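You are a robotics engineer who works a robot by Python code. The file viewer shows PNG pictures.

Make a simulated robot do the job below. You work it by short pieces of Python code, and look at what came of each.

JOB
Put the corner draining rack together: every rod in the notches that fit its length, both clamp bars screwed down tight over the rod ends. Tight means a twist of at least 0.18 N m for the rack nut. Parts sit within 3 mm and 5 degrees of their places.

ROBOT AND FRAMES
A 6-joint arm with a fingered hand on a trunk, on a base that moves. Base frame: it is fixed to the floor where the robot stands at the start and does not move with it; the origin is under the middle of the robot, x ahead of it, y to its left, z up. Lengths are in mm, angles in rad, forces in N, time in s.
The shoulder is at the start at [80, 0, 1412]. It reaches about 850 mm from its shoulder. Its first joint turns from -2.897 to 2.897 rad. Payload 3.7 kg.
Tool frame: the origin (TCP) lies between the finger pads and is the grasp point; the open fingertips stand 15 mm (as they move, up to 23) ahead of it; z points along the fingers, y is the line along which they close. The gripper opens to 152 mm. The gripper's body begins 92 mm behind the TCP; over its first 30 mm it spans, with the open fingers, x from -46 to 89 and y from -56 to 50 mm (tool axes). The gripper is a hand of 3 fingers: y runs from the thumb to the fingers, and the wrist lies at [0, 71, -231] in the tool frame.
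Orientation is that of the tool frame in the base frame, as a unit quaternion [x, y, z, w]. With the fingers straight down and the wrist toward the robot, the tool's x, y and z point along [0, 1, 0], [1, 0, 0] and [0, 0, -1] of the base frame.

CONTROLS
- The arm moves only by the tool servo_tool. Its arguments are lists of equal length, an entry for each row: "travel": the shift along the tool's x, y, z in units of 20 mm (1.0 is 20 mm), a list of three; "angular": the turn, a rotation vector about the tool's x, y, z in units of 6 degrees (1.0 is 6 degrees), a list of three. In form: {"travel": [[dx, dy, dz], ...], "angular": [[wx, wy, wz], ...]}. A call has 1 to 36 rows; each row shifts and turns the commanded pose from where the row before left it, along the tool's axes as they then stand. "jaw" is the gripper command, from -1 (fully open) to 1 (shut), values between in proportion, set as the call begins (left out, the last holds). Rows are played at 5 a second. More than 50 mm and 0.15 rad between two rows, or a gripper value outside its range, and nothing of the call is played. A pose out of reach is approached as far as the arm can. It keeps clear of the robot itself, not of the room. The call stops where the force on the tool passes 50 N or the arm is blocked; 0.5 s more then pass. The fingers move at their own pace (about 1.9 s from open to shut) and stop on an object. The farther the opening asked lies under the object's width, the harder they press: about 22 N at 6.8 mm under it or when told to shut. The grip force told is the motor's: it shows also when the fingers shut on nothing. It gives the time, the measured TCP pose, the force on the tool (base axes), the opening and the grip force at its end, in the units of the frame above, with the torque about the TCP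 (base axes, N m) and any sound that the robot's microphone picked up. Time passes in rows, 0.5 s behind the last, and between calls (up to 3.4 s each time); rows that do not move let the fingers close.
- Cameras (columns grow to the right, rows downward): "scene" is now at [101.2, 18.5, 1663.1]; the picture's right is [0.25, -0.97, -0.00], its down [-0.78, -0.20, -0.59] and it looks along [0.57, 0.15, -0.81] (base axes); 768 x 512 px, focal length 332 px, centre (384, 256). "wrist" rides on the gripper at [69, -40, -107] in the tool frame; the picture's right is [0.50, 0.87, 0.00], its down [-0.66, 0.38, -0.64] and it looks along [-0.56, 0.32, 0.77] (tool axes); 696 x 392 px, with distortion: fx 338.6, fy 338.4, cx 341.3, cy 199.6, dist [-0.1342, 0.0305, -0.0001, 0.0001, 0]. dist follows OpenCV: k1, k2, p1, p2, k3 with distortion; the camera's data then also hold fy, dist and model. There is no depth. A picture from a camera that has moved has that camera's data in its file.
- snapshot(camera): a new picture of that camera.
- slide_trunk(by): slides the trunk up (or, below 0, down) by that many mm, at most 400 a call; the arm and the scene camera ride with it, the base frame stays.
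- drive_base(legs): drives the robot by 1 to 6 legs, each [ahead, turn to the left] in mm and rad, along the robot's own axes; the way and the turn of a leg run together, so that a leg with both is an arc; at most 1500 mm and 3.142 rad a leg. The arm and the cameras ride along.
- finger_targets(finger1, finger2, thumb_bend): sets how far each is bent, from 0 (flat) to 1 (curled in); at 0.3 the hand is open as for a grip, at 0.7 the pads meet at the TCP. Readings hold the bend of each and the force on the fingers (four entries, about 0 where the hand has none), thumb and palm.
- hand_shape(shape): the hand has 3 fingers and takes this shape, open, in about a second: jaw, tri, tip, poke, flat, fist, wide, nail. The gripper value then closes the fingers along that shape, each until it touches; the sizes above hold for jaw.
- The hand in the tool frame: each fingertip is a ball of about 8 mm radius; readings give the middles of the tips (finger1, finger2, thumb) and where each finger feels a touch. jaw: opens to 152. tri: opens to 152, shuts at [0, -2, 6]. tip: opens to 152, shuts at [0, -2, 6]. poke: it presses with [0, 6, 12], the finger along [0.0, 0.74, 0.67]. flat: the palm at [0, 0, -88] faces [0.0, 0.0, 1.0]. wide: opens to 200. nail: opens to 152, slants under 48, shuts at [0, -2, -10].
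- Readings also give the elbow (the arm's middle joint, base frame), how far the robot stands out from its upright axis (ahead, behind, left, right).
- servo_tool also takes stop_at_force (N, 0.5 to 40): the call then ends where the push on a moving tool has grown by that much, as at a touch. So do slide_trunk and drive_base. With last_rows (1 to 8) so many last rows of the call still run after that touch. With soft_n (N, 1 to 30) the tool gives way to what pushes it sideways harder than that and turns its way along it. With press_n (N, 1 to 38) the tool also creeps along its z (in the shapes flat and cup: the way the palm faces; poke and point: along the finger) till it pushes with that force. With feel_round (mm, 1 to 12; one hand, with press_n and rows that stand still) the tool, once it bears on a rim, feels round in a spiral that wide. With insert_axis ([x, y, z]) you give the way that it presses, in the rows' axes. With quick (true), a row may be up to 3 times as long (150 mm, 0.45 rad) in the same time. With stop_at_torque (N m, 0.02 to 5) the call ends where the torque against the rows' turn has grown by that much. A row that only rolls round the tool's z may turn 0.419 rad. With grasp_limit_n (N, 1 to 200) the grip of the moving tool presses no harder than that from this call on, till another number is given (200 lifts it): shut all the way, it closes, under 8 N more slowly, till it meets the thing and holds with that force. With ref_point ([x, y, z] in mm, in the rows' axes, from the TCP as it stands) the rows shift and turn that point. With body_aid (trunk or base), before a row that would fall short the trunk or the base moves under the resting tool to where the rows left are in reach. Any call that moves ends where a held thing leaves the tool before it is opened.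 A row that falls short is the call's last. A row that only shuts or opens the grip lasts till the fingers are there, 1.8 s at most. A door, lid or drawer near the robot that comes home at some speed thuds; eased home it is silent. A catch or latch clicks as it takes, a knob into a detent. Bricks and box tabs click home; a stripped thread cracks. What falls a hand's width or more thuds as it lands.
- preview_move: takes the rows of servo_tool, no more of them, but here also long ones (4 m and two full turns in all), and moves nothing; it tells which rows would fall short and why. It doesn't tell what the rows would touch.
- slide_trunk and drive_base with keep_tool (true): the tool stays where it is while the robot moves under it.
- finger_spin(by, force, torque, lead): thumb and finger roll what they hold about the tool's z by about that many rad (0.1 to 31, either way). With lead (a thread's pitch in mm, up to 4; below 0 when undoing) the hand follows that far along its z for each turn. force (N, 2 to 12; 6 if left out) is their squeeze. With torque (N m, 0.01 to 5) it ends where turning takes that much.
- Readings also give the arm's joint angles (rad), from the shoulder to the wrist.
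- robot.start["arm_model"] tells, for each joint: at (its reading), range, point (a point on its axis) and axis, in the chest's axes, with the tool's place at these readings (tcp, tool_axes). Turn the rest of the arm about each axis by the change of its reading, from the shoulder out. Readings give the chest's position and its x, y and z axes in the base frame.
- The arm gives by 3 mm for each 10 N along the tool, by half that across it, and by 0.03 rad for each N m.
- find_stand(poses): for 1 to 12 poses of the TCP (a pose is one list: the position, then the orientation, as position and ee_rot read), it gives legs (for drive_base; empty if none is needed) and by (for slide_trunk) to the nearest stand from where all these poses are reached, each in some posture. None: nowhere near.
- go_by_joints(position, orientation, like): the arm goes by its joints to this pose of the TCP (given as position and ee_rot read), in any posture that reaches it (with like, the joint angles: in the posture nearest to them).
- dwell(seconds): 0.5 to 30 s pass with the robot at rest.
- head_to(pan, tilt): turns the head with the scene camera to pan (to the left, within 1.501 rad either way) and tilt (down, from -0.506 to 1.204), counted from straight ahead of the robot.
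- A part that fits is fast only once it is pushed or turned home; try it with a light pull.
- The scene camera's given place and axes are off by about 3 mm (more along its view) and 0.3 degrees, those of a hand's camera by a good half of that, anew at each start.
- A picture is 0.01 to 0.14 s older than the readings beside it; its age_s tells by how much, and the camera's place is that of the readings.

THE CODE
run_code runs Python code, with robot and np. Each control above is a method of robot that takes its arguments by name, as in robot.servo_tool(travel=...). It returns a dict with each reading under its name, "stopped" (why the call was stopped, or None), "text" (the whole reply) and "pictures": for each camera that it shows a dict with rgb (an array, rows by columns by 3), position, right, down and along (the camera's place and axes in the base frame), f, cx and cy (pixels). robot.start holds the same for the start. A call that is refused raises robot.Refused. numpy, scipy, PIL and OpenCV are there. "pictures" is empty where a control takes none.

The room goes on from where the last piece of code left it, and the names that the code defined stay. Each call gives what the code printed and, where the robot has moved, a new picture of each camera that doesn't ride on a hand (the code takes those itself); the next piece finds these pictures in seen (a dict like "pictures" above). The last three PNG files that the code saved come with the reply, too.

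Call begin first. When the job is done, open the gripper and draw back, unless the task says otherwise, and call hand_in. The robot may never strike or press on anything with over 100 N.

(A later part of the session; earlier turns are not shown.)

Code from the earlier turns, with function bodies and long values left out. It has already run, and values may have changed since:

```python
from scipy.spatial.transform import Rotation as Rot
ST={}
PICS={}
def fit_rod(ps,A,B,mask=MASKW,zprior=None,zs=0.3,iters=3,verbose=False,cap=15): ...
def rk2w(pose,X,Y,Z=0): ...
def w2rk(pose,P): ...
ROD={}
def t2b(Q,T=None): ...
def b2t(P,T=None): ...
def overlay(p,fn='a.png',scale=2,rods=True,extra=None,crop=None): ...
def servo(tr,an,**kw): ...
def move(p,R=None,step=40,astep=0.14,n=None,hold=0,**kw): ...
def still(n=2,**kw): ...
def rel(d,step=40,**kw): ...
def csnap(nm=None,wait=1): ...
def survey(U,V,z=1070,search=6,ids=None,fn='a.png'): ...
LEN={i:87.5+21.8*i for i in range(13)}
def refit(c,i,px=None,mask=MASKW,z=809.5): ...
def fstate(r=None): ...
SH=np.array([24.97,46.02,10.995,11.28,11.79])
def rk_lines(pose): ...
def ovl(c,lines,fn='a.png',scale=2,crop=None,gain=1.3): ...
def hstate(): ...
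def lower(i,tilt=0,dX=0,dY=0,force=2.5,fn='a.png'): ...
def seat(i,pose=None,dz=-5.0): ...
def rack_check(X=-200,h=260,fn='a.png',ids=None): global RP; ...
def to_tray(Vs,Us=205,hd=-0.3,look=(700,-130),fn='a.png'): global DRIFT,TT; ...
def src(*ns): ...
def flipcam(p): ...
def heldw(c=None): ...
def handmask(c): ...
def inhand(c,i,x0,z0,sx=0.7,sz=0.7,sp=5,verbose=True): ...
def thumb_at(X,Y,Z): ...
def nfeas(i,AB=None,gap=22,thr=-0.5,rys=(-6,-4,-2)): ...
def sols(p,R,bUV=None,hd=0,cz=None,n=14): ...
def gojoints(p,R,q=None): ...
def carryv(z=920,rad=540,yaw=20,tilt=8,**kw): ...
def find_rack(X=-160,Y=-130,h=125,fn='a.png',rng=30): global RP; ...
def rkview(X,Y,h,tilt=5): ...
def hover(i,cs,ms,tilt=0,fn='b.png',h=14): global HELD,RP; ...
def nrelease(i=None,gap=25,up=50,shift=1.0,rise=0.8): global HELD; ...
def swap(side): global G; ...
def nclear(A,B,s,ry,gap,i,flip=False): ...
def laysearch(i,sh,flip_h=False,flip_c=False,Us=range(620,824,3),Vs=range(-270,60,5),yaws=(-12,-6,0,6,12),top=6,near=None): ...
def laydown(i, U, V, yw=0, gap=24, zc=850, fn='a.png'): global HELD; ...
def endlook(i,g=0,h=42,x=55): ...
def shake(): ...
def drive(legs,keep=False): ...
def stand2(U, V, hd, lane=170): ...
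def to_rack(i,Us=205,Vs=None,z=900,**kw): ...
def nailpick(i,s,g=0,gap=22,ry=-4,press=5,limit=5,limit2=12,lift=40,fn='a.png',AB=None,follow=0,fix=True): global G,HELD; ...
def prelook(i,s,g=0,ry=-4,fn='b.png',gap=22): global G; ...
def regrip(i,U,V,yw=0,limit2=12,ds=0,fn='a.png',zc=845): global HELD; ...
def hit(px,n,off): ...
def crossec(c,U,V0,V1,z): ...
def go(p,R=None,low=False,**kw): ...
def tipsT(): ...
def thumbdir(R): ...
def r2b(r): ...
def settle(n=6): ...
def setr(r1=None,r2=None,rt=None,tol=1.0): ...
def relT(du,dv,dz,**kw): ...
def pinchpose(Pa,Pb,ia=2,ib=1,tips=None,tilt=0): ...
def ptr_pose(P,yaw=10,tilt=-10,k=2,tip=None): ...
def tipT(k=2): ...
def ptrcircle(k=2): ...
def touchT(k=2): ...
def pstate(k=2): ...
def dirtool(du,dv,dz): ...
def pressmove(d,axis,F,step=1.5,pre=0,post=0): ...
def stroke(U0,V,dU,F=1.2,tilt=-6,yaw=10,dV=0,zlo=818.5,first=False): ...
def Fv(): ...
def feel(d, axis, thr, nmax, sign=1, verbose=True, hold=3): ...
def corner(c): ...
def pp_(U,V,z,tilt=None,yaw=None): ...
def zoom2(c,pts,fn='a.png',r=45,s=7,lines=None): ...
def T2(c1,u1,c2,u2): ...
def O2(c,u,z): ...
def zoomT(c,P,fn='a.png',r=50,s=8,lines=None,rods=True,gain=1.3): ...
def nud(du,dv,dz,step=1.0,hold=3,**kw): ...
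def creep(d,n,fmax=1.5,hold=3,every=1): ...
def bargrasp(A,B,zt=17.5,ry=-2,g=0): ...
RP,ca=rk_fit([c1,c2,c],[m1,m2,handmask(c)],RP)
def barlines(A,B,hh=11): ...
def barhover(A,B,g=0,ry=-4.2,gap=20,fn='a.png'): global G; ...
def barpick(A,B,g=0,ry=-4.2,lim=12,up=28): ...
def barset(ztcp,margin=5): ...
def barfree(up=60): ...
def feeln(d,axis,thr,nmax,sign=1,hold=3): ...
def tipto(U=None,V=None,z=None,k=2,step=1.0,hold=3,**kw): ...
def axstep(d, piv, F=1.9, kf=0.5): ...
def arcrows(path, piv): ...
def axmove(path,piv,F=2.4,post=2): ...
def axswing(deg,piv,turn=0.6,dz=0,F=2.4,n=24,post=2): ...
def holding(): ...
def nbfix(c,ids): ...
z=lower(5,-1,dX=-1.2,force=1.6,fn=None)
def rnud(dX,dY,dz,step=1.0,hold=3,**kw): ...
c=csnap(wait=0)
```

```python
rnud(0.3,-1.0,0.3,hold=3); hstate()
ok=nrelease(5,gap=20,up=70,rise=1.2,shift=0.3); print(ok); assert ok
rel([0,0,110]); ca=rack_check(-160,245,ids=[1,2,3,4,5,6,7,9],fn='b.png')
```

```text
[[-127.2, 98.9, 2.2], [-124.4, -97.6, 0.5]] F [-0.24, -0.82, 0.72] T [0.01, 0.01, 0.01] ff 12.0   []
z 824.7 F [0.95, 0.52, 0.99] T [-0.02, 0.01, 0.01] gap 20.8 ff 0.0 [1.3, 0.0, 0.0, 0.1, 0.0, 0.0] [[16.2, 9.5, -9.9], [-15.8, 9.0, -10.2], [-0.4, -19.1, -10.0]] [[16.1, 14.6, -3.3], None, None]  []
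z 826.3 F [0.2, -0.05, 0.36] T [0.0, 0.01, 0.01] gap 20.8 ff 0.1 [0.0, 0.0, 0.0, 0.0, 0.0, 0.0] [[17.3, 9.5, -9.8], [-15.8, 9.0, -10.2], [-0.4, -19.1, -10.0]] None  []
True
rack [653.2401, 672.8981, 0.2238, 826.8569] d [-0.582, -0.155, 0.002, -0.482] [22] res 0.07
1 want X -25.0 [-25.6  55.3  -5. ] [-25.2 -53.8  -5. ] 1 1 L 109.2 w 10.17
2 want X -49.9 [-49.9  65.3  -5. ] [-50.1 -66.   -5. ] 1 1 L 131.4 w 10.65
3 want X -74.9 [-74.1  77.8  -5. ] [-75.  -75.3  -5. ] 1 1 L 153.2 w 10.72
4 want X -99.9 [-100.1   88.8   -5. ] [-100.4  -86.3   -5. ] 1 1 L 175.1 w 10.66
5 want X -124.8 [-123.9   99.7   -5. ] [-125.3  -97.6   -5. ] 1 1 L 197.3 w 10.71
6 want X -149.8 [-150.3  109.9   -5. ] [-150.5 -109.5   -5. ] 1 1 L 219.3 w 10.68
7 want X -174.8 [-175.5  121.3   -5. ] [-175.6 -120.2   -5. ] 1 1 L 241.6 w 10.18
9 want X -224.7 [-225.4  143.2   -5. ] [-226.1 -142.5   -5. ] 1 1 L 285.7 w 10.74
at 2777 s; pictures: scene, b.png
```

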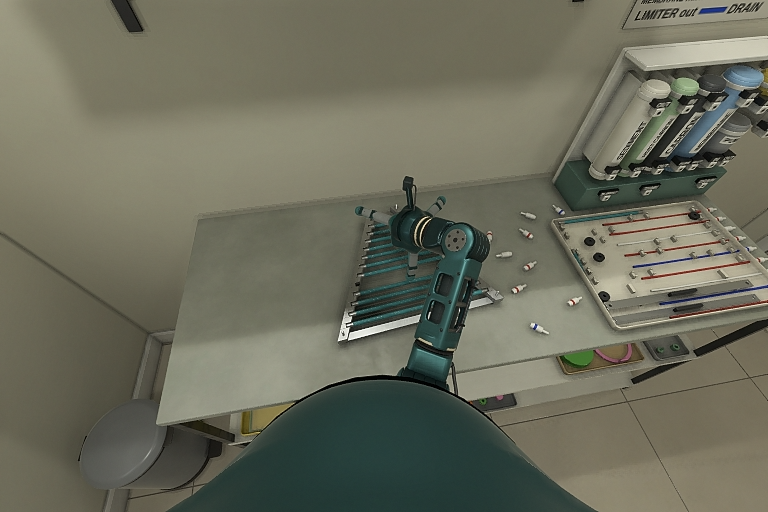

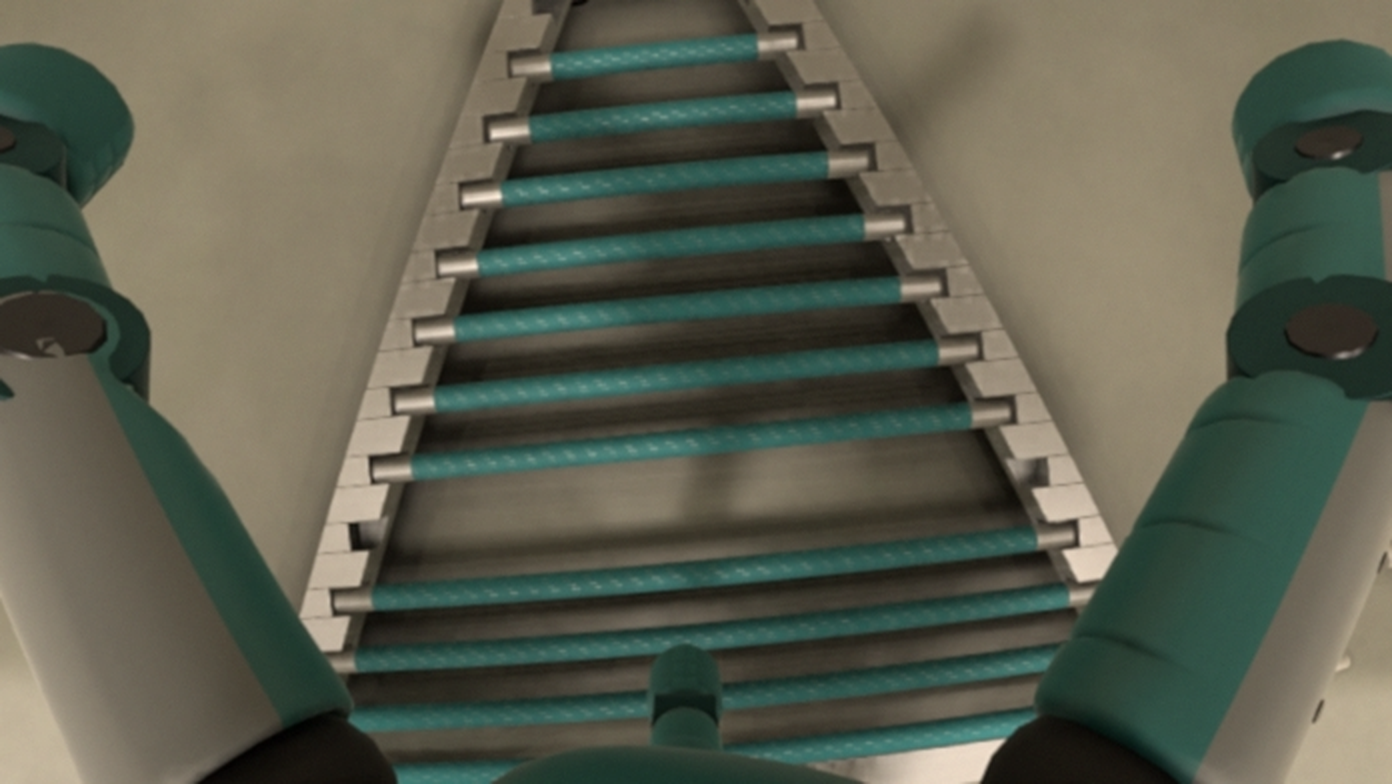

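```python
c=to_tray(35,Us=215,look=(790,-110),fn=None); refit(c,8); overlay(c,'a.png')
still(2,jaw=-1,grasp_limit_n=200); tp=settle(); print(tp)
def ppr(U,V,z,tilt,yaw,roll):
    p,R=pp_(U,V,z,tilt,yaw); eu=t2b([1.,0,0])-t2b([0.,0,0]); R=Rot.from_rotvec(eu*np.radians(-roll)).as_matrix()@R
    return t2b([U,V,z])-R@tp[2],R
for roll in (0,12,20):
    p,R=ppr(856,-175,822,-24,0,roll); print(roll,sols(p,R),sols(*ppr(856,-145,822,-24,0,roll)),sols(*ppr(830,-185,890,-24,0,roll)),'wrist',b2t(p+R@[0,71,-231]).round(),'cam',b2t(p+R@[69,-40,-107]).round(),[b2t(p+R@t).round() for t in tp])
```

```text
stand [215.  49.] -0.29
tray 12 / 16 [-2.316178e+02 -2.936560e+01  2.200000e-03 -4.074000e-01] res px 0.28
tray 10 / 10 [-2.314946e+02 -2.920310e+01  1.600000e-03 -4.281000e-01] res px 0.15
base [211.  49.]
rod 8 [861.5  93.5 809.5] [ 860.6 -168.2  809.5] moved [-1.2 -0.5 -0.1] [-2. -0. -0.] L 261.7 37 1 1 9.1
[[  94.9   55.3   -9.4]
 [ -94.8   54.1   -8.6]
 [   0.  -108.7  -10.1]]
0 [([0.09, 0.81, 0.0, 0.96, 0.1, -1.51, 2.76], 0.24)] [([0.04, 0.76, 0.0, 1.05, 0.09, -1.55, 2.82], 0.18)] [([0.13, 0.78, 0.0, 1.27, 0.12, -1.79, 2.76], 0.21)] wrist [ 782. -175. 1097.] cam [ 833. -244.  938.] [array([ 706., -270.,  888.]), array([707., -80., 887.]), array([ 856., -175.,  822.])]
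12 [([-0.01, 0.73, 0.0, 1.09, -0.12, -1.49, 2.82], 0.18)] [([-0.07, 0.7, 0.0, 1.15, -0.13, -1.53, 2.87], 0.13)] [([0.02, 0.71, 0.0, 1.39, -0.11, -1.77, 2.76], 0.24)] wrist [ 782. -118. 1091.] cam [ 833. -218.  950.] [array([ 706., -254.,  906.]), array([707., -69., 866.]), array([ 856., -175.,  822.])]
20 [([-0.08, 0.69, 0.0, 1.13, -0.27, -1.46, 2.86], 0.14)] [([-0.14, 0.67, 0.0, 1.17, -0.29, -1.5, 2.91], 0.09)] [([-0.05, 0.67, 0.0, 1.43, -0.26, -1.73, 2.76], 0.24)] wrist [ 782.  -81. 1080.] cam [ 833. -200.  955.] [array([ 706., -242.,  917.]), array([707., -64., 851.]), array([ 856., -175.,  822.])]
at 2798 s; pictures: scene, a.png
```

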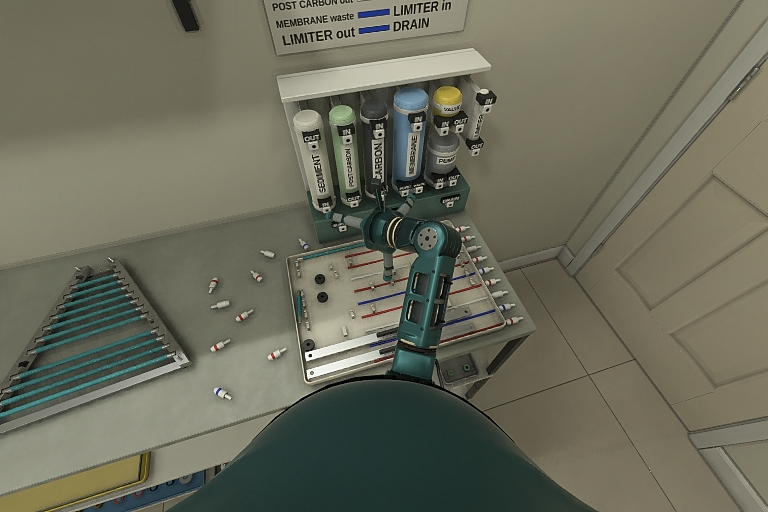

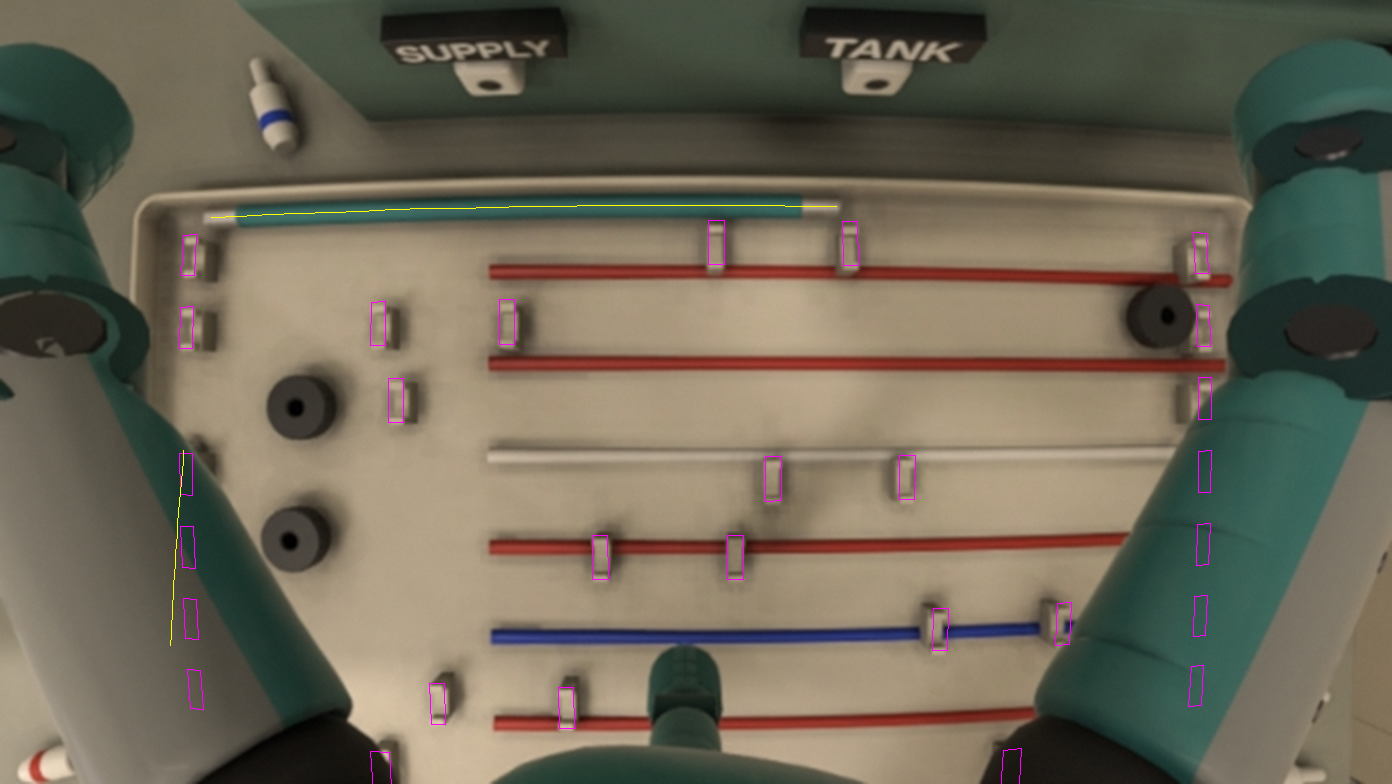

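```python
RO=(-24,2,20)
go(*pp_(800,-188,900,-12,2)); go(*ppr(830,-188,880,*RO)); go(*ppr(850,-188,845,*RO),step=15); tp=settle()
move(*ppr(851,-188,828,*RO),step=5); move(*ppr(851,-188,821.5,*RO),step=2,stop_at_force=2); still(3); pstate()
feeln((0.6,0,0),0,0.6,16,-1)
for k in range(4):
    nud(-0.4,0,0,hold=4); pstate()
    if Fv()[0]>-0.3: break
nud(0,0,3.5,hold=0); tipto(None,-173.5,None); pstate()
feeln((0,0,-0.5),2,0.6,14,1)
```

```text
tip [ 850.8 -188.4  821.8] touch None F(U,V,z) [-0.   0.2  0.2] ff 0.0 
tip [ 858.4 -186.8  823.8] touch [ 866.6 -186.4  822.5] F(U,V,z) [-1.6  0.2  0. ] ff 1.7 
tip [ 858.3 -187.   823.7] touch [ 866.6 -186.7  823.6] F(U,V,z) [-2.5  0.4  0.8] ff 3.0 
tip [ 857.6 -187.   823.4] touch [ 866.4 -187.1  821.9] F(U,V,z) [-2.   0.2  0.5] ff 1.9 
tip [ 857.2 -186.7  822.7] touch [ 865.5 -186.5  823.2] F(U,V,z) [-1.6  0.1  0.2] ff 1.4 
tip [ 857.8 -187.5  822.6] touch None F(U,V,z) [-1.   0.2  0.3] ff 0.0 
tip [ 856.4 -173.7  825.9] touch None F(U,V,z) [ 0.5  0.1 -0.3] ff 0.2 
tip [ 856.4 -174.2  824. ] touch [ 850.7 -174.4  819.4] F(U,V,z) [ 0.5 -0.2  0.7] ff 0.4
at 2834 s; pictures: scene
```

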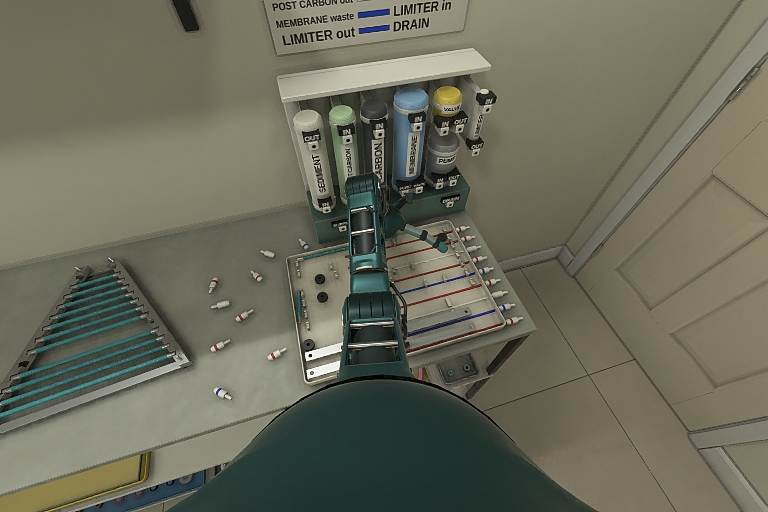

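```python
nud(0.8,0,0,hold=3); pstate()
pressmove((0,0,0.001),(0.15,0,-1),1.3,pre=12); pstate()
for k in range(3):
    F=Fv(); nud(0.4*np.sign(F[0]),0,0,hold=2); pressmove((0,0,0.001),(0,0,-1),1.3,pre=6); pstate()
```

```text
tip [ 857.5 -174.1  823.6] touch None F(U,V,z) [-0.  -0.5  0.2] ff 0.2 
tip [ 857.2 -172.9  822. ] touch [ 862.4 -172.2  821.5] F(U,V,z) [-0.6 -0.1  0.8] ff 2.7 
tip [ 857.3 -174.1  822. ] touch [ 862.6 -172.2  821.9] F(U,V,z) [-1.6  0.1  1.1] ff 3.0 
tip [ 856.7 -173.6  821.6] touch [ 859.5 -172.9  820.3] F(U,V,z) [-1.  -0.4  1.4] ff 2.1 
tip [ 857.7 -173.5  821. ] touch [ 859.1 -172.4  821. ] F(U,V,z) [0.1 0.3 1.1] ff 3.1
at 2846 s; pictures: scene
```

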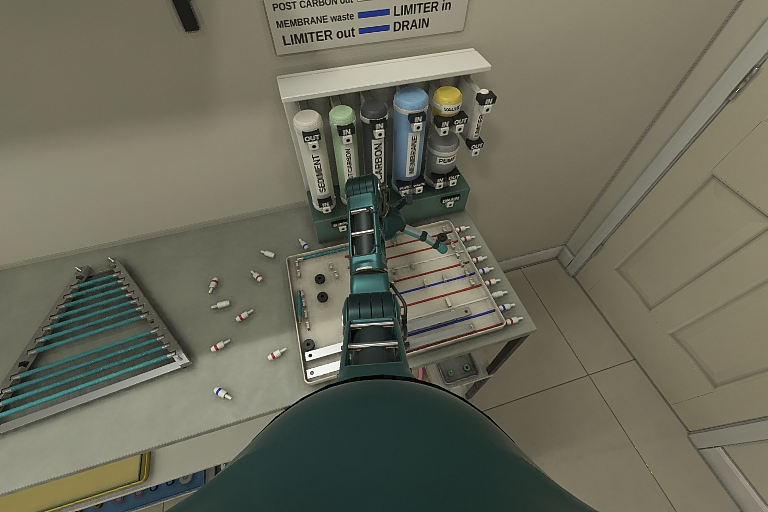

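```python
for k in range(5):
    nud(-0.05,0,0.3,hold=3); pstate()
    if ST['r']['finger forces'][4]<1.0: break
creep((0,1.5,0),14,fmax=2.0)
```

```text
tip [ 858.8 -173.9  822.1] touch [ 855.4 -172.9  819.7] F(U,V,z) [ 0.9 -0.1  0.6] ff 2.1 
tip [ 857.3 -173.8  820.5] touch [ 850.8 -174.   818.2] F(U,V,z) [ 1.2 -0.2  0.6] ff 2.0 
tip [ 856.7 -174.   820.8] touch [ 851.6 -173.7  818.8] F(U,V,z) [2.  0.1 0.9] ff 2.1 
tip [ 856.7 -174.1  820.8] touch [ 850.3 -175.1  818.7] F(U,V,z) [ 1.8 -0.2  0.7] ff 2.2 
tip [ 856.6 -174.1  821.1] touch [ 850.  -173.9  818.8] F(U,V,z) [ 2.1 -0.3  0.6] ff 2.1 
tip [ 856.2 -172.7  821.4] touch [ 850.4 -173.2  818. ] F(U,V,z) [ 2.1 -0.6  0.5] ff 2.0
at 2852 s; pictures: scene
```

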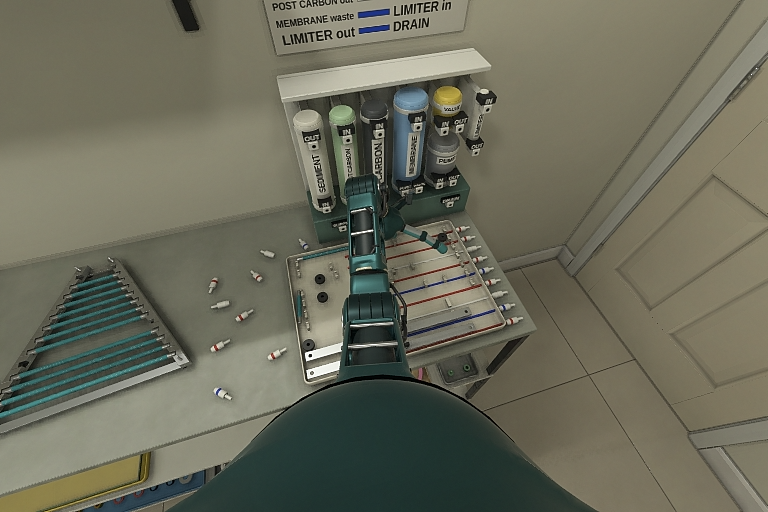

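```python
for k in range(4):
    F=Fv()
    if abs(F[0])<0.7: break
    nud(np.clip(0.3*F[0],-0.5,0.5),0,0,hold=3); pstate()
for k in range(15):
    F=Fv(); t=tipsT()[2]
    nud(np.clip(0.25*F[0],-0.4,0.4),1.5,np.clip(0.3*(821.8-t[2]),-0.3,0.3)+0.15*max(0,F[2]-0.5),step=2,hold=3); pstate()
    if np.linalg.norm(Fv())>2.6 or tipsT()[2][1]>-151: break
```

```text
tip [ 856.3 -172.8  821.8] touch [ 851.2 -173.2  820. ] F(U,V,z) [ 1.8 -0.2 -0.1] ff 1.8 
tip [ 857.1 -173.1  821.6] touch [ 850.5 -173.9  818.5] F(U,V,z) [ 1.5 -0.6  0.3] ff 1.4 
tip [ 857.8 -173.2  821.5] touch [ 850.9 -173.9  819.5] F(U,V,z) [ 1.  -0.8  0.5] ff 1.2 
tip [ 858.  -173.3  821.3] touch [ 857.  -173.5  820.2] F(U,V,z) [ 0.9 -0.5  0.2] ff 1.5 
tip [ 858.1 -171.9  821.4] touch [ 859.7 -170.7  820.8] F(U,V,z) [-0.2 -0.7  0.1] ff 1.6 
tip [ 858.  -170.1  821.6] touch [ 860.1 -170.3  820.2] F(U,V,z) [-0.5 -0.7  0.4] ff 2.1 
tip [ 857.8 -169.3  821.6] touch [ 862.3 -169.3  820.4] F(U,V,z) [-1.2 -1.   0.9] ff 2.9 
tip [ 857.4 -167.9  821.4] touch [ 863.4 -167.4  820.5] F(U,V,z) [-1.6 -1.   0.5] ff 2.5 
tip [ 857.6 -166.   821.2] touch [ 861.3 -166.   820.4] F(U,V,z) [-1.1 -0.7  1. ] ff 2.1 
tip [ 857.8 -164.   821.6] touch [ 864.5 -164.6  819.8] F(U,V,z) [-1.1 -0.6  0.8] ff 1.5 
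tip [ 856.7 -162.7  822.3] touch None F(U,V,z) [-0.3 -0.5  0.1] ff 0.2 
tip [ 856.8 -161.1  822.5] touch None F(U,V,z) [-0.1  0.3  0.2] ff 0.3 
tip [ 857.1 -159.6  822.4] touch None F(U,V,z) [ 0.2 -0.   0.2] ff 0.2 
tip [ 857.7 -158.1  823.2] touch None F(U,V,z) [-0.1 -0.1  0.3] ff 0.2 
tip [ 857.6 -157.   822.7] touch None F(U,V,z) [-0.2 -0.3  0.1] ff 0.2 
tip [ 856.2 -155.5  822. ] touch [ 859.8 -153.7  813.7] F(U,V,z) [ 0.1 -0.1  0.5] ff 0.6 
tip [ 857.2 -153.3  822.3] touch [ 858.5 -150.2  814.9] F(U,V,z) [-0.2 -0.2  0.8] ff 0.4 
tip [ 856.2 -152.2  821.6] touch [ 858.  -150.2  813.8] F(U,V,z) [ 0.1 -0.4  0.6] ff 1.0 
tip [ 856.8 -150.5  821.6] touch [ 859.1 -148.9  814.2] F(U,V,z) [ 0.2 -0.4  0.4] ff 0.4
at 2870 s; pictures: scene
```

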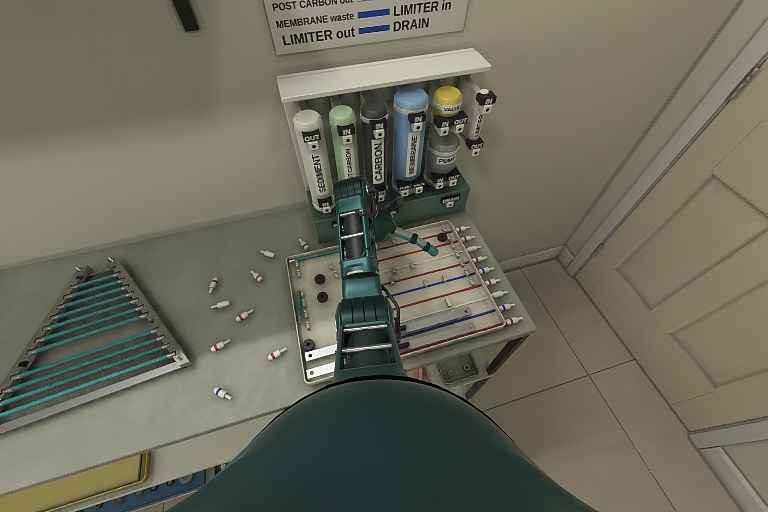

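```python
nud(-1.5,-2,0,hold=0); nud(-4,0,25,step=4,hold=0); go(*ppr(825,-160,885,*RO)); go(*pp_(795,-160,910,-10,4))
c=survey(790,-60,search=6,fn=None); ROD[8]=[ROD[8][0]+[0,19,0],ROD[8][1]+[0,19,0]]; refit(c,8); overlay(c,'a.png')
```

```text
tray 11 / 12 [-2.317931e+02 -2.889770e+01  6.000000e-04 -3.264000e-01] res px 0.29
rod 8 [861.3 114.3 809.5] [ 859.1 -147.4  809.5] moved [-0.2  1.8  0. ] [-1.5  1.8  0. ] L 261.7 37 1 1 9.2
at 2877 s; pictures: scene, a.png
```

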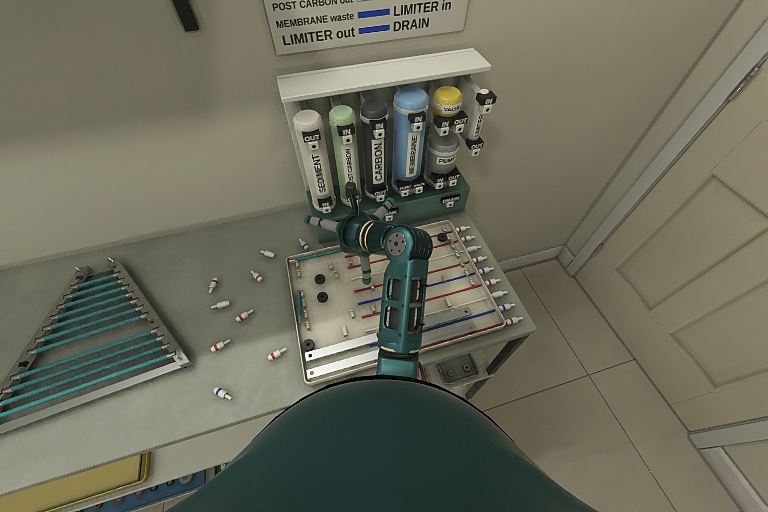

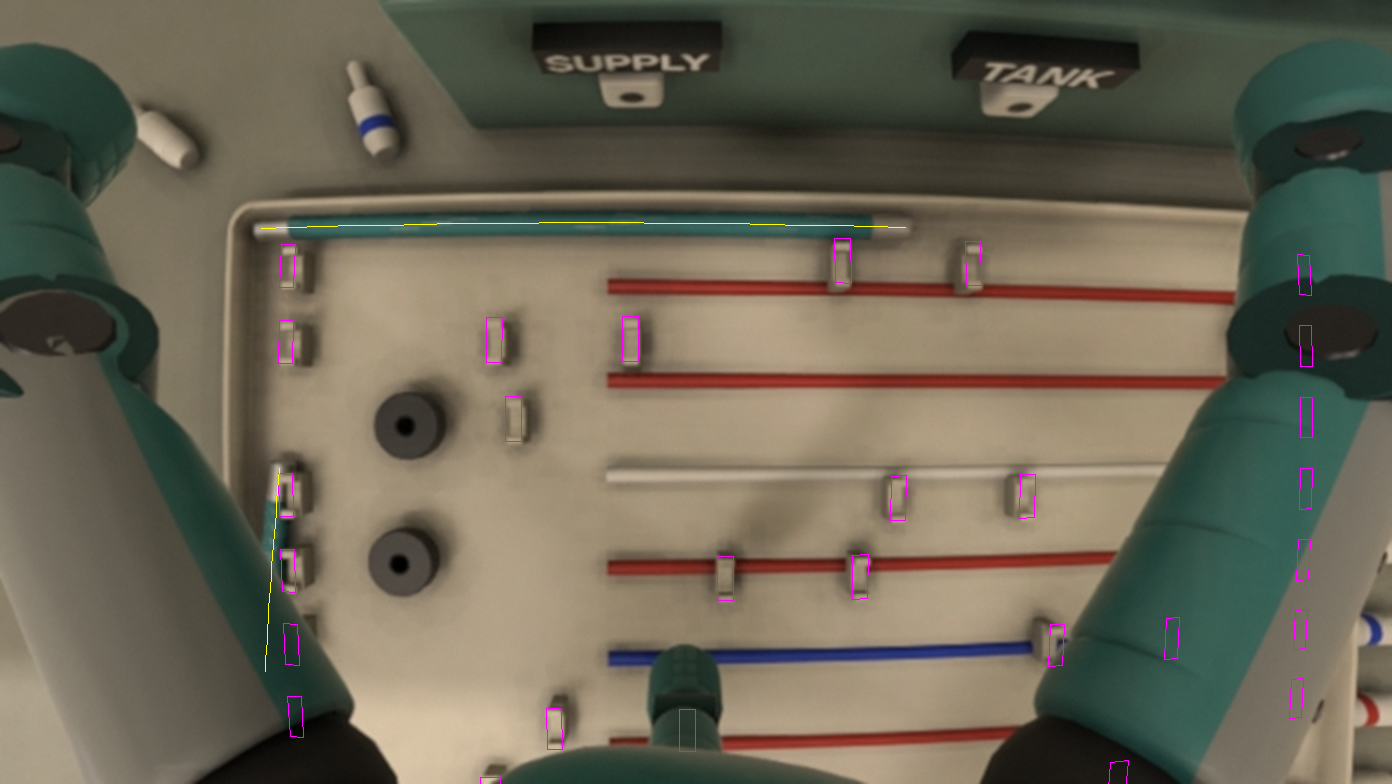

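```python
for ang in (9,10,11,12):
    A=np.array([861.3,118.5,809.5]); B=A+LEN[8]*np.array([-np.sin(np.radians(ang)),-np.cos(np.radians(ang)),0])
    print('ang',ang,B.round()); nfeas(8,(A,B),thr=0.5)
TL=-8; YW=0; still(2,jaw=-1,grasp_limit_n=200); tp=settle()
print(sols(*pp_(857,-158,811)),sols(*pp_(857,-150,840)),sols(*pp_(810,-143,840,yaw=-3)))
go(*pp_(820,-160,900)); go(*pp_(850,-160,845)); tp=settle()
move(*pp_(853,-159,830),step=5); move(*pp_(855,-159,822),step=2,stop_at_force=2); still(3); pstate()
```

```text
ang 9 [ 820. -140.  810.]
8 norm []
8 flip []
ang 10 [ 816. -139.  810.]
8 norm []
8 flip [(108, 2.3, -2), (104, 1.3, -2)]
ang 11 [ 811. -139.  810.]
8 norm [(92, 0.7, -6)]
8 flip [(108, 3.1, -2), (104, 5.0, -2), (100, 2.9, -2), (96, 0.9, -2), (56, 1.7, -2), (52, 1.0, -2)]
ang 12 [ 807. -138.  810.]
8 norm [(80, 0.6, -6), (84, 2.2, -6), (88, 2.7, -6), (92, 2.5, -6)]
8 flip [(116, 2.8, -2), (112, 3.6, -2), (108, 5.4, -2), (104, 7.1, -2), (100, 6.9, -2), (96, 4.7, -2), (92, 2.8, -2), (88, 0.9, -2), (56, 2.7, -2), (52, 2.9, -2), (48, 2.3, -2)]
[([0.11, 0.52, 0.0, 1.34, 0.22, -1.34, 2.74], 0.26)] [([0.1, 0.53, 0.0, 1.44, 0.21, -1.44, 2.78], 0.22)] [([0.11, 0.39, 0.0, 1.68, 0.18, -1.53, 2.84], 0.17)]
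tip [ 855.  -157.4  822. ] touch None F(U,V,z) [0.  0.  0.3] ff 0.1
at 2886 s; pictures: scene
```

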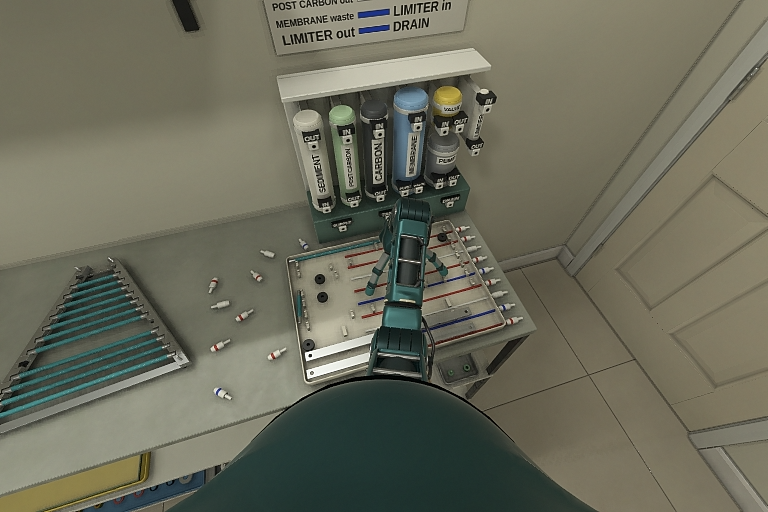

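```python
tipto(None,-158.5,None,hold=1); creep((0,0,-2),4,fmax=1.5); tipto(None,None,813); 
feeln((0.6,0,0),0,0.6,12,-1); nud(-1.2,0,0,hold=3); pstate()
feeln((0,0,-0.6),2,0.6,10); nud(0,0,0.8,hold=3); pstate()
for k in range(14):
    F=Fv(); nud(np.clip(0.3*F[0],-0.4,0.4),1.0,0.2*max(0,F[2]-0.2),step=1.5); pstate()
    if Fv()[1]<-0.9: break
```

```text
tip [ 854.5 -157.9  819. ] touch None F(U,V,z) [-0.1 -0.  -0.2] ff 0.1 
tip [ 854.5 -157.9  816.8] touch None F(U,V,z) [ 0.2 -0.4 -0.4] ff 0.0 
tip [ 854.2 -157.9  815.1] touch None F(U,V,z) [0.1 0.  0.4] ff 0.0 
tip [ 854.1 -158.1  813.1] touch None F(U,V,z) [ 0.2 -0.5 -0.2] ff 0.1 
tip [ 858.6 -157.9  810.7] touch [ 863.1 -158.7  807.6] F(U,V,z) [-0.9  0.1  0.4] ff 1.2 
tip [ 856.7 -157.9  811.9] touch None F(U,V,z) [-0.6  0.5  0. ] ff 0.1 
tip [ 856.4 -157.7  811.2] touch [ 856.4 -157.2  803.6] F(U,V,z) [-0.1 -0.2  0.7] ff 0.7 
tip [ 856.  -157.5  812.2] touch [ 855.8 -157.3  804.1] F(U,V,z) [-0.1 -0.2  1. ] ff 0.5 
tip [ 855.6 -156.8  812.3] touch [ 855.4 -157.2  805.7] F(U,V,z) [-0.  -0.1  0.3] ff 0.5 
tip [ 857.1 -156.6  812.3] touch [ 857.5 -154.1  806.9] F(U,V,z) [-0.2  0.   0.4] ff 0.7 
tip [ 856.6 -154.8  811.9] touch [ 856.7 -152.6  808.3] F(U,V,z) [-0.1 -0.5  0.3] ff 0.5 
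tip [ 856.6 -153.7  812.1] touch [ 856.3 -149.2  810.3] F(U,V,z) [ 0.1 -0.7  0. ] ff 0.9 
tip [ 857.7 -153.1  812.7] touch [ 857.7 -147.2  811.2] F(U,V,z) [-0.3 -1.1  0.4] ff 1.8
at 2908 s; pictures: scene
```

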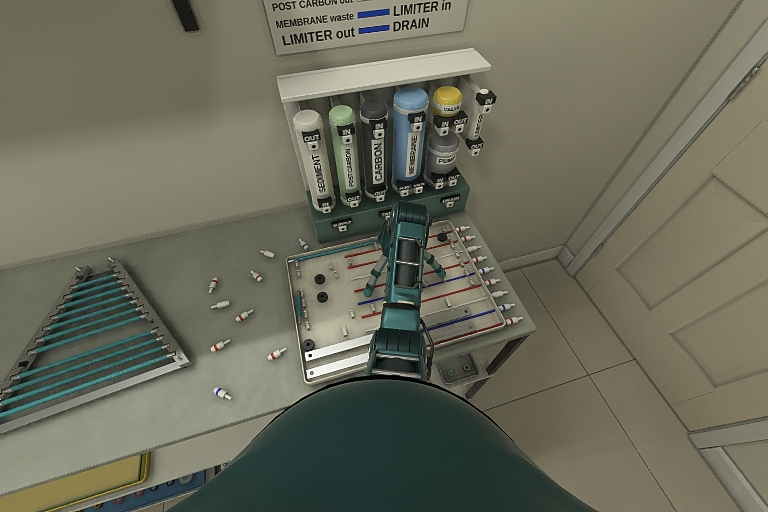

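```python
PIV=np.array([861.,117,808.4])
pressmove((0,0,0.001),(0,1,0),1.8,pre=8); pstate()
ok=axmove([(-0.05,0,0.8)]*14,PIV,F=1.8)
c=csnap(wait=0); ovl(c,[],'a.png',gain=1.5)
```

```text
tip [ 856.1 -151.9  812.4] touch [ 856.3 -146.7  811.7] F(U,V,z) [ 0.1 -1.6  0.2] ff 2.2 
tip [ 855.9 -152.8  823.3] r 270.2 rel [-0.9  6.4 -0.7] F [ 0.  -1.6 -0.1]
at 2913 s; pictures: scene, a.png
```

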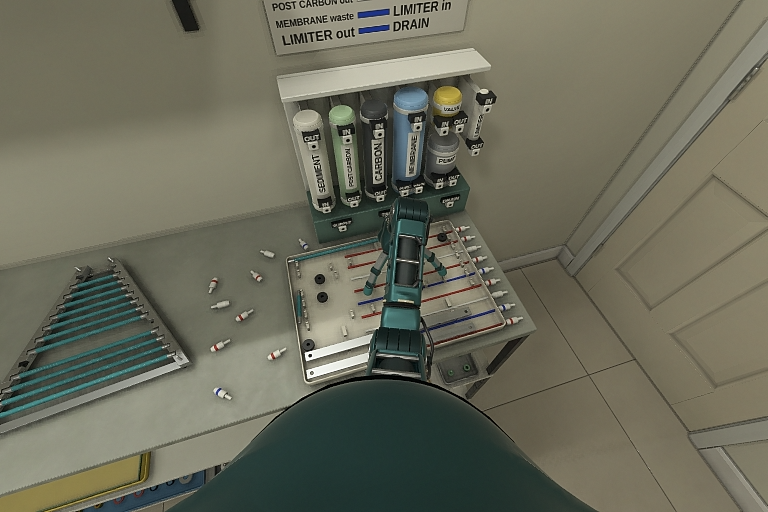

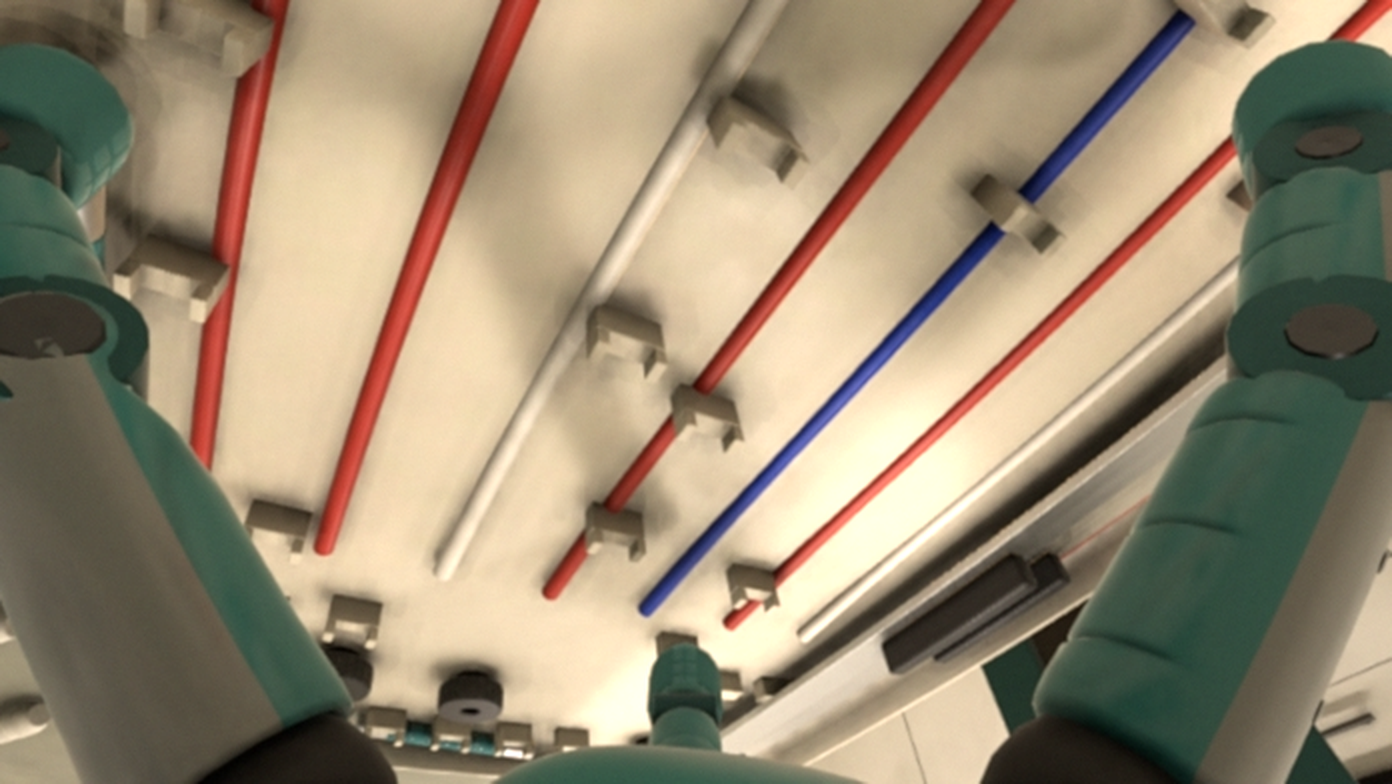

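```python
ok=axmove([(-0.05,0,0.9)]*13,PIV,F=1.8)
if ok: ok=axswing(-5,PIV,turn=0.3,F=1.8,n=20)
if ok: ok=axswing(-4,PIV,turn=0.3,F=1.8,n=16)
c=csnap(wait=0); ovl(c,[],'a.png',gain=1.5)
```

```text
tip [ 853.4 -152.8  835. ] r 271.2 rel [-0.5  8.  -0.5] F [-0.5 -1.7 -0.3] 
tip [ 830.5 -151.6  837. ] r 271.9 az -96.5 rel [ 0.1  7.5 -1.5] F [-0.3 -1.1 -0.1] 
tip [ 812.1 -146.   833.6] r 268.7 az -100.5 rel None F [0.1 0.2 0.2]
at 2925 s; pictures: scene, a.png
```

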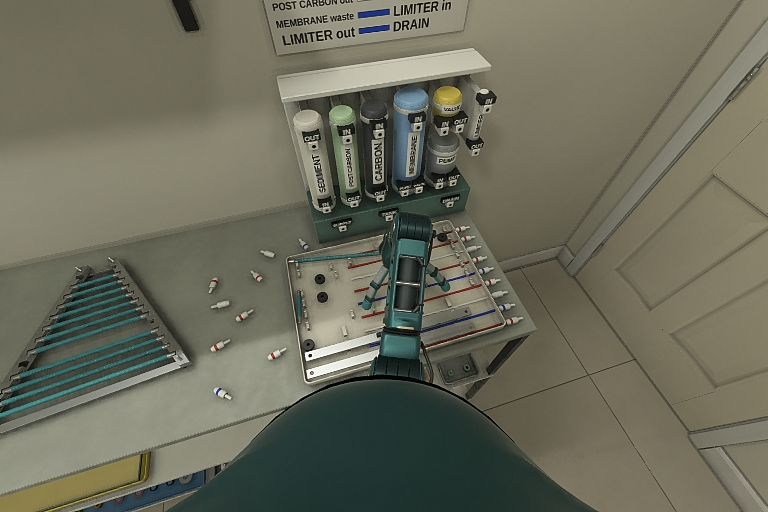

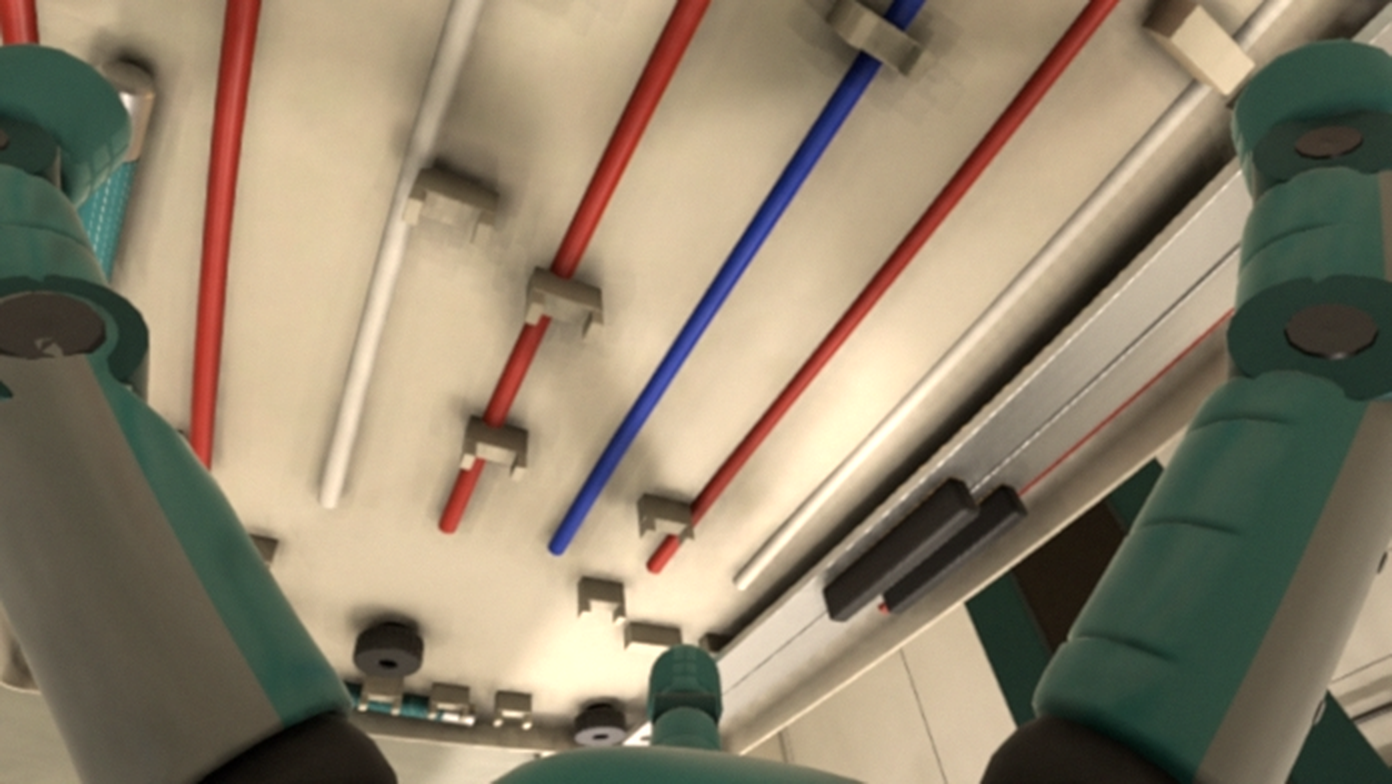

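```python
nud(-3,0,70,step=10,hold=0)
c=survey(780,-40,search=8,fn=None); ROD[8]=[np.array([860,116,809.5]),np.array([815,-142,809.5])]; refit(c,8); overlay(c,'a.png'); nfeas(8,thr=0)
```

```text
tray 12 / 13 [-2.314225e+02 -2.930470e+01  1.500000e-03 -4.700000e-03] res px 0.41
rod 8 [861.4 116.  809.5] [ 815.  -141.9  809.5] moved [1.4 0.  0. ] [0.  0.1 0. ] L 262.0 38 1 1 9.5
8 norm []
8 flip [(108, 0.2, -2), (104, 2.5, -2), (100, 0.9, -2)]
at 2930 s; pictures: scene, a.png
```

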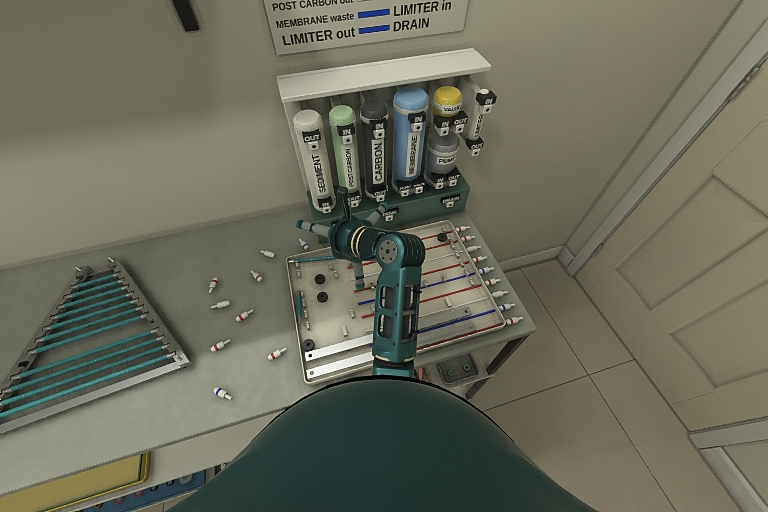

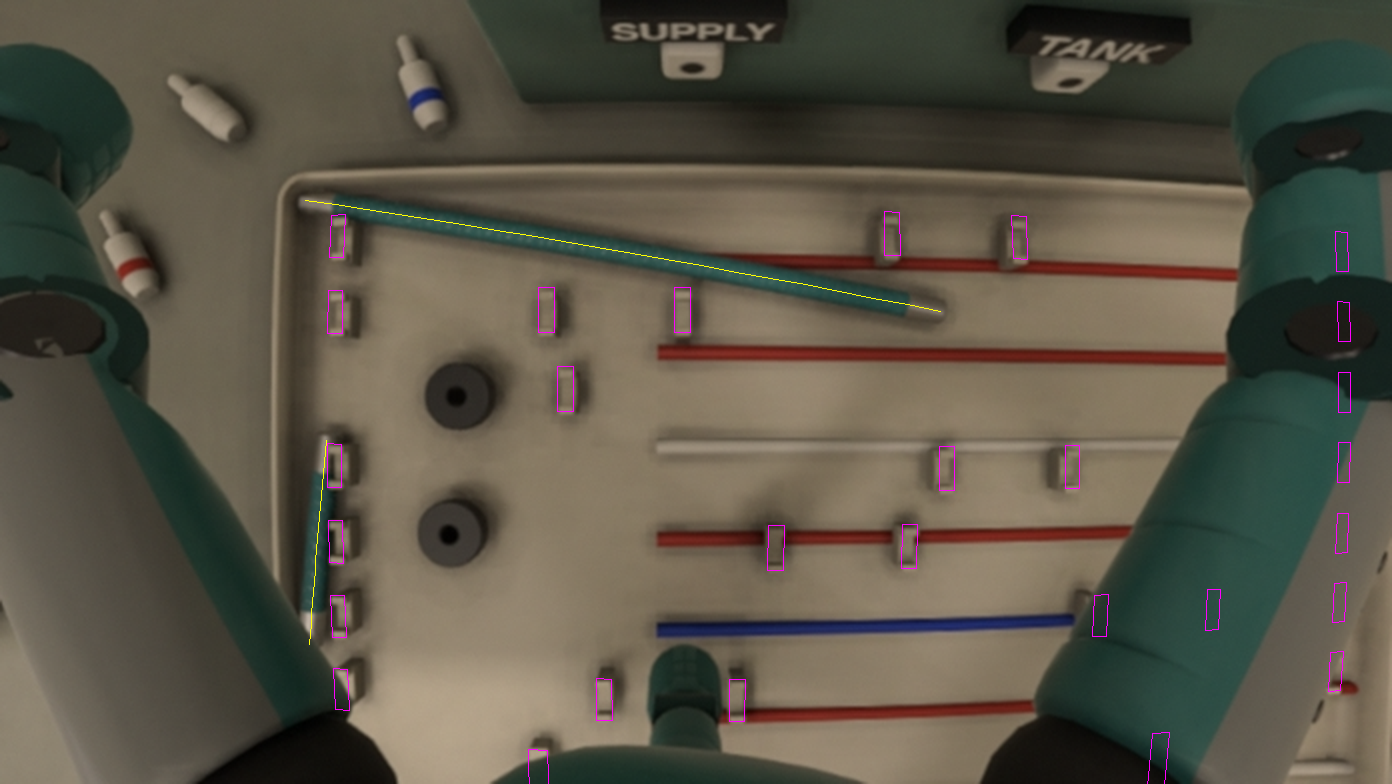

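```python
print('RO foot',[b2t(O2(c,u,800)).round(1) for u in[(530,103),(870,110),(1200,128)]])
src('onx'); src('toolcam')
def tool_pt(u,x):
    cc=PICS['bar_held']; P=O2(cc,u,700); o=cc['position']; Rr=cc['tR'] if 'tR' in cc else None
    return cc.keys()
print(PICS['bar_held'].keys())
cc=PICS['bar_held']; Rk=[k for k in cc if k in('tR','R','Rt')]; print(Rk)
Rr=cc[Rk[0]]
for nm,u in [('knuckle nail',(280,320)),('knuckle outer',(198,330)),('distal joint',(497,285)),('prox outer',(150,760))]:
    o=Rr.T@(cc['position']-cc['tp']); d=Rr.T@(O2(cc,u,700)-cc['position'])
    print(nm,[(o+d*(x-o[0])/d[0]).round(1) for x in(0,10)])
```

```text
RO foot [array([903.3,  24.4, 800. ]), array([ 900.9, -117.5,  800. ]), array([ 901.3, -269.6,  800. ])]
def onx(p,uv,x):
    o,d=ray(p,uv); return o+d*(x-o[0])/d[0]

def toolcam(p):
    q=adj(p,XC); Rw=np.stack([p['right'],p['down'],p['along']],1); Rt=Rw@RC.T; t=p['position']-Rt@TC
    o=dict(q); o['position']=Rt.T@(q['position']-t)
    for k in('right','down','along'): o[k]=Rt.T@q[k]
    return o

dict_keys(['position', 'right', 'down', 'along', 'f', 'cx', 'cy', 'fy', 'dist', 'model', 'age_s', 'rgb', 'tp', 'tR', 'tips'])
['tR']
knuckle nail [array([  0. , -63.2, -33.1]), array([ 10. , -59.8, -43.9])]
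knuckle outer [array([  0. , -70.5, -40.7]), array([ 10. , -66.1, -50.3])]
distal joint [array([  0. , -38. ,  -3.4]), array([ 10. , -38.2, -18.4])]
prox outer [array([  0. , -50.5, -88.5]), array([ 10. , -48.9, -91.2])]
at 2930 s; pictures: none, as the robot has not moved
```

```python
still(2,jaw=-1,grasp_limit_n=200); tp=settle(); TL=-8; YW=0
go(*pp_(810,-137,900)); go(*pp_(832,-136,845)); move(*pp_(832,-136,828),step=5); move(*pp_(832,-136,812.5),step=2,stop_at_force=2); still(3); pstate()
for k in range(18):
    t=tipsT()[2]; nud(-1.0,0.15,np.clip(0.3*(812-t[2]),-0.4,0.4),step=1.5); 
    if k%2: pstate()
    if Fv()[0]>0.7 or tipsT()[2][0]<817.3: break
pstate(); nud(3,0,0,hold=0); nud(0,0,70,step=10,hold=0)
c=survey(780,-40,search=4,fn=None); ROD[8]=[np.array([861,116,809.5]),np.array([806,-141,809.5])]; refit(c,8); overlay(c,'a.png'); nfeas(8,thr=0)
```

```text
tip [ 831.2 -136.   812.8] touch None F(U,V,z) [-0.  -0.3 -0.1] ff 0.1 
tip [ 829.8 -135.3  812.3] touch None F(U,V,z) [0.  0.1 0. ] ff 0.1 
tip [ 827.9 -135.7  811.4] touch None F(U,V,z) [-0.4  0.1  0.1] ff 0.2 
tip [ 825.9 -136.   811.8] touch None F(U,V,z) [ 0.2  0.  -0. ] ff 0.0 
tip [ 824.3 -135.7  811.9] touch None F(U,V,z) [-0.3  0.1  0.4] ff 0.3 
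tip [ 822.6 -135.8  812.3] touch None F(U,V,z) [-0.   0.1  0.5] ff 0.2 
tip [ 820.3 -135.7  812.3] touch None F(U,V,z) [0.2 0.  0.3] ff 0.2 
tip [ 817.9 -135.7  812.4] touch None F(U,V,z) [ 0.1 -0.2  0.4] ff 0.3 
tip [ 816.4 -135.7  811.7] touch [ 809.5 -135.1  809.7] F(U,V,z) [ 1.4 -0.2  0.1] ff 1.5 
tip [ 816.4 -135.7  811.7] touch [ 809.5 -135.1  809.7] F(U,V,z) [ 1.4 -0.2  0.1] ff 1.5 
tray 12 / 12 [-2.321127e+02 -2.858250e+01  1.200000e-03  4.500000e-03] res px 0.3
rod 8 [861.8 116.1 809.5] [ 803.4 -139.4  809.5] moved [0.8 0.1 0. ] [-2.6  1.6  0. ] L 262.1 38 1 1 9.6
8 norm [(76, 0.3, -6), (80, 3.1, -6), (84, 4.3, -6), (88, 4.0, -6), (92, 0.2, -6)]
8 flip [(116, 6.1, -2), (112, 6.0, -2), (108, 6.9, -2), (104, 7.8, -2), (100, 9.5, -2), (96, 8.3, -2), (92, 6.6, -2), (88, 4.3, -2), (84, 2.4, -2), (80, 0.5, -2), (56, 0.8, -2), (52, 4.1, -2), (48, 3.4, -2), (44, 0.3, -2)]
at 2959 s; pictures: scene, a.png
```

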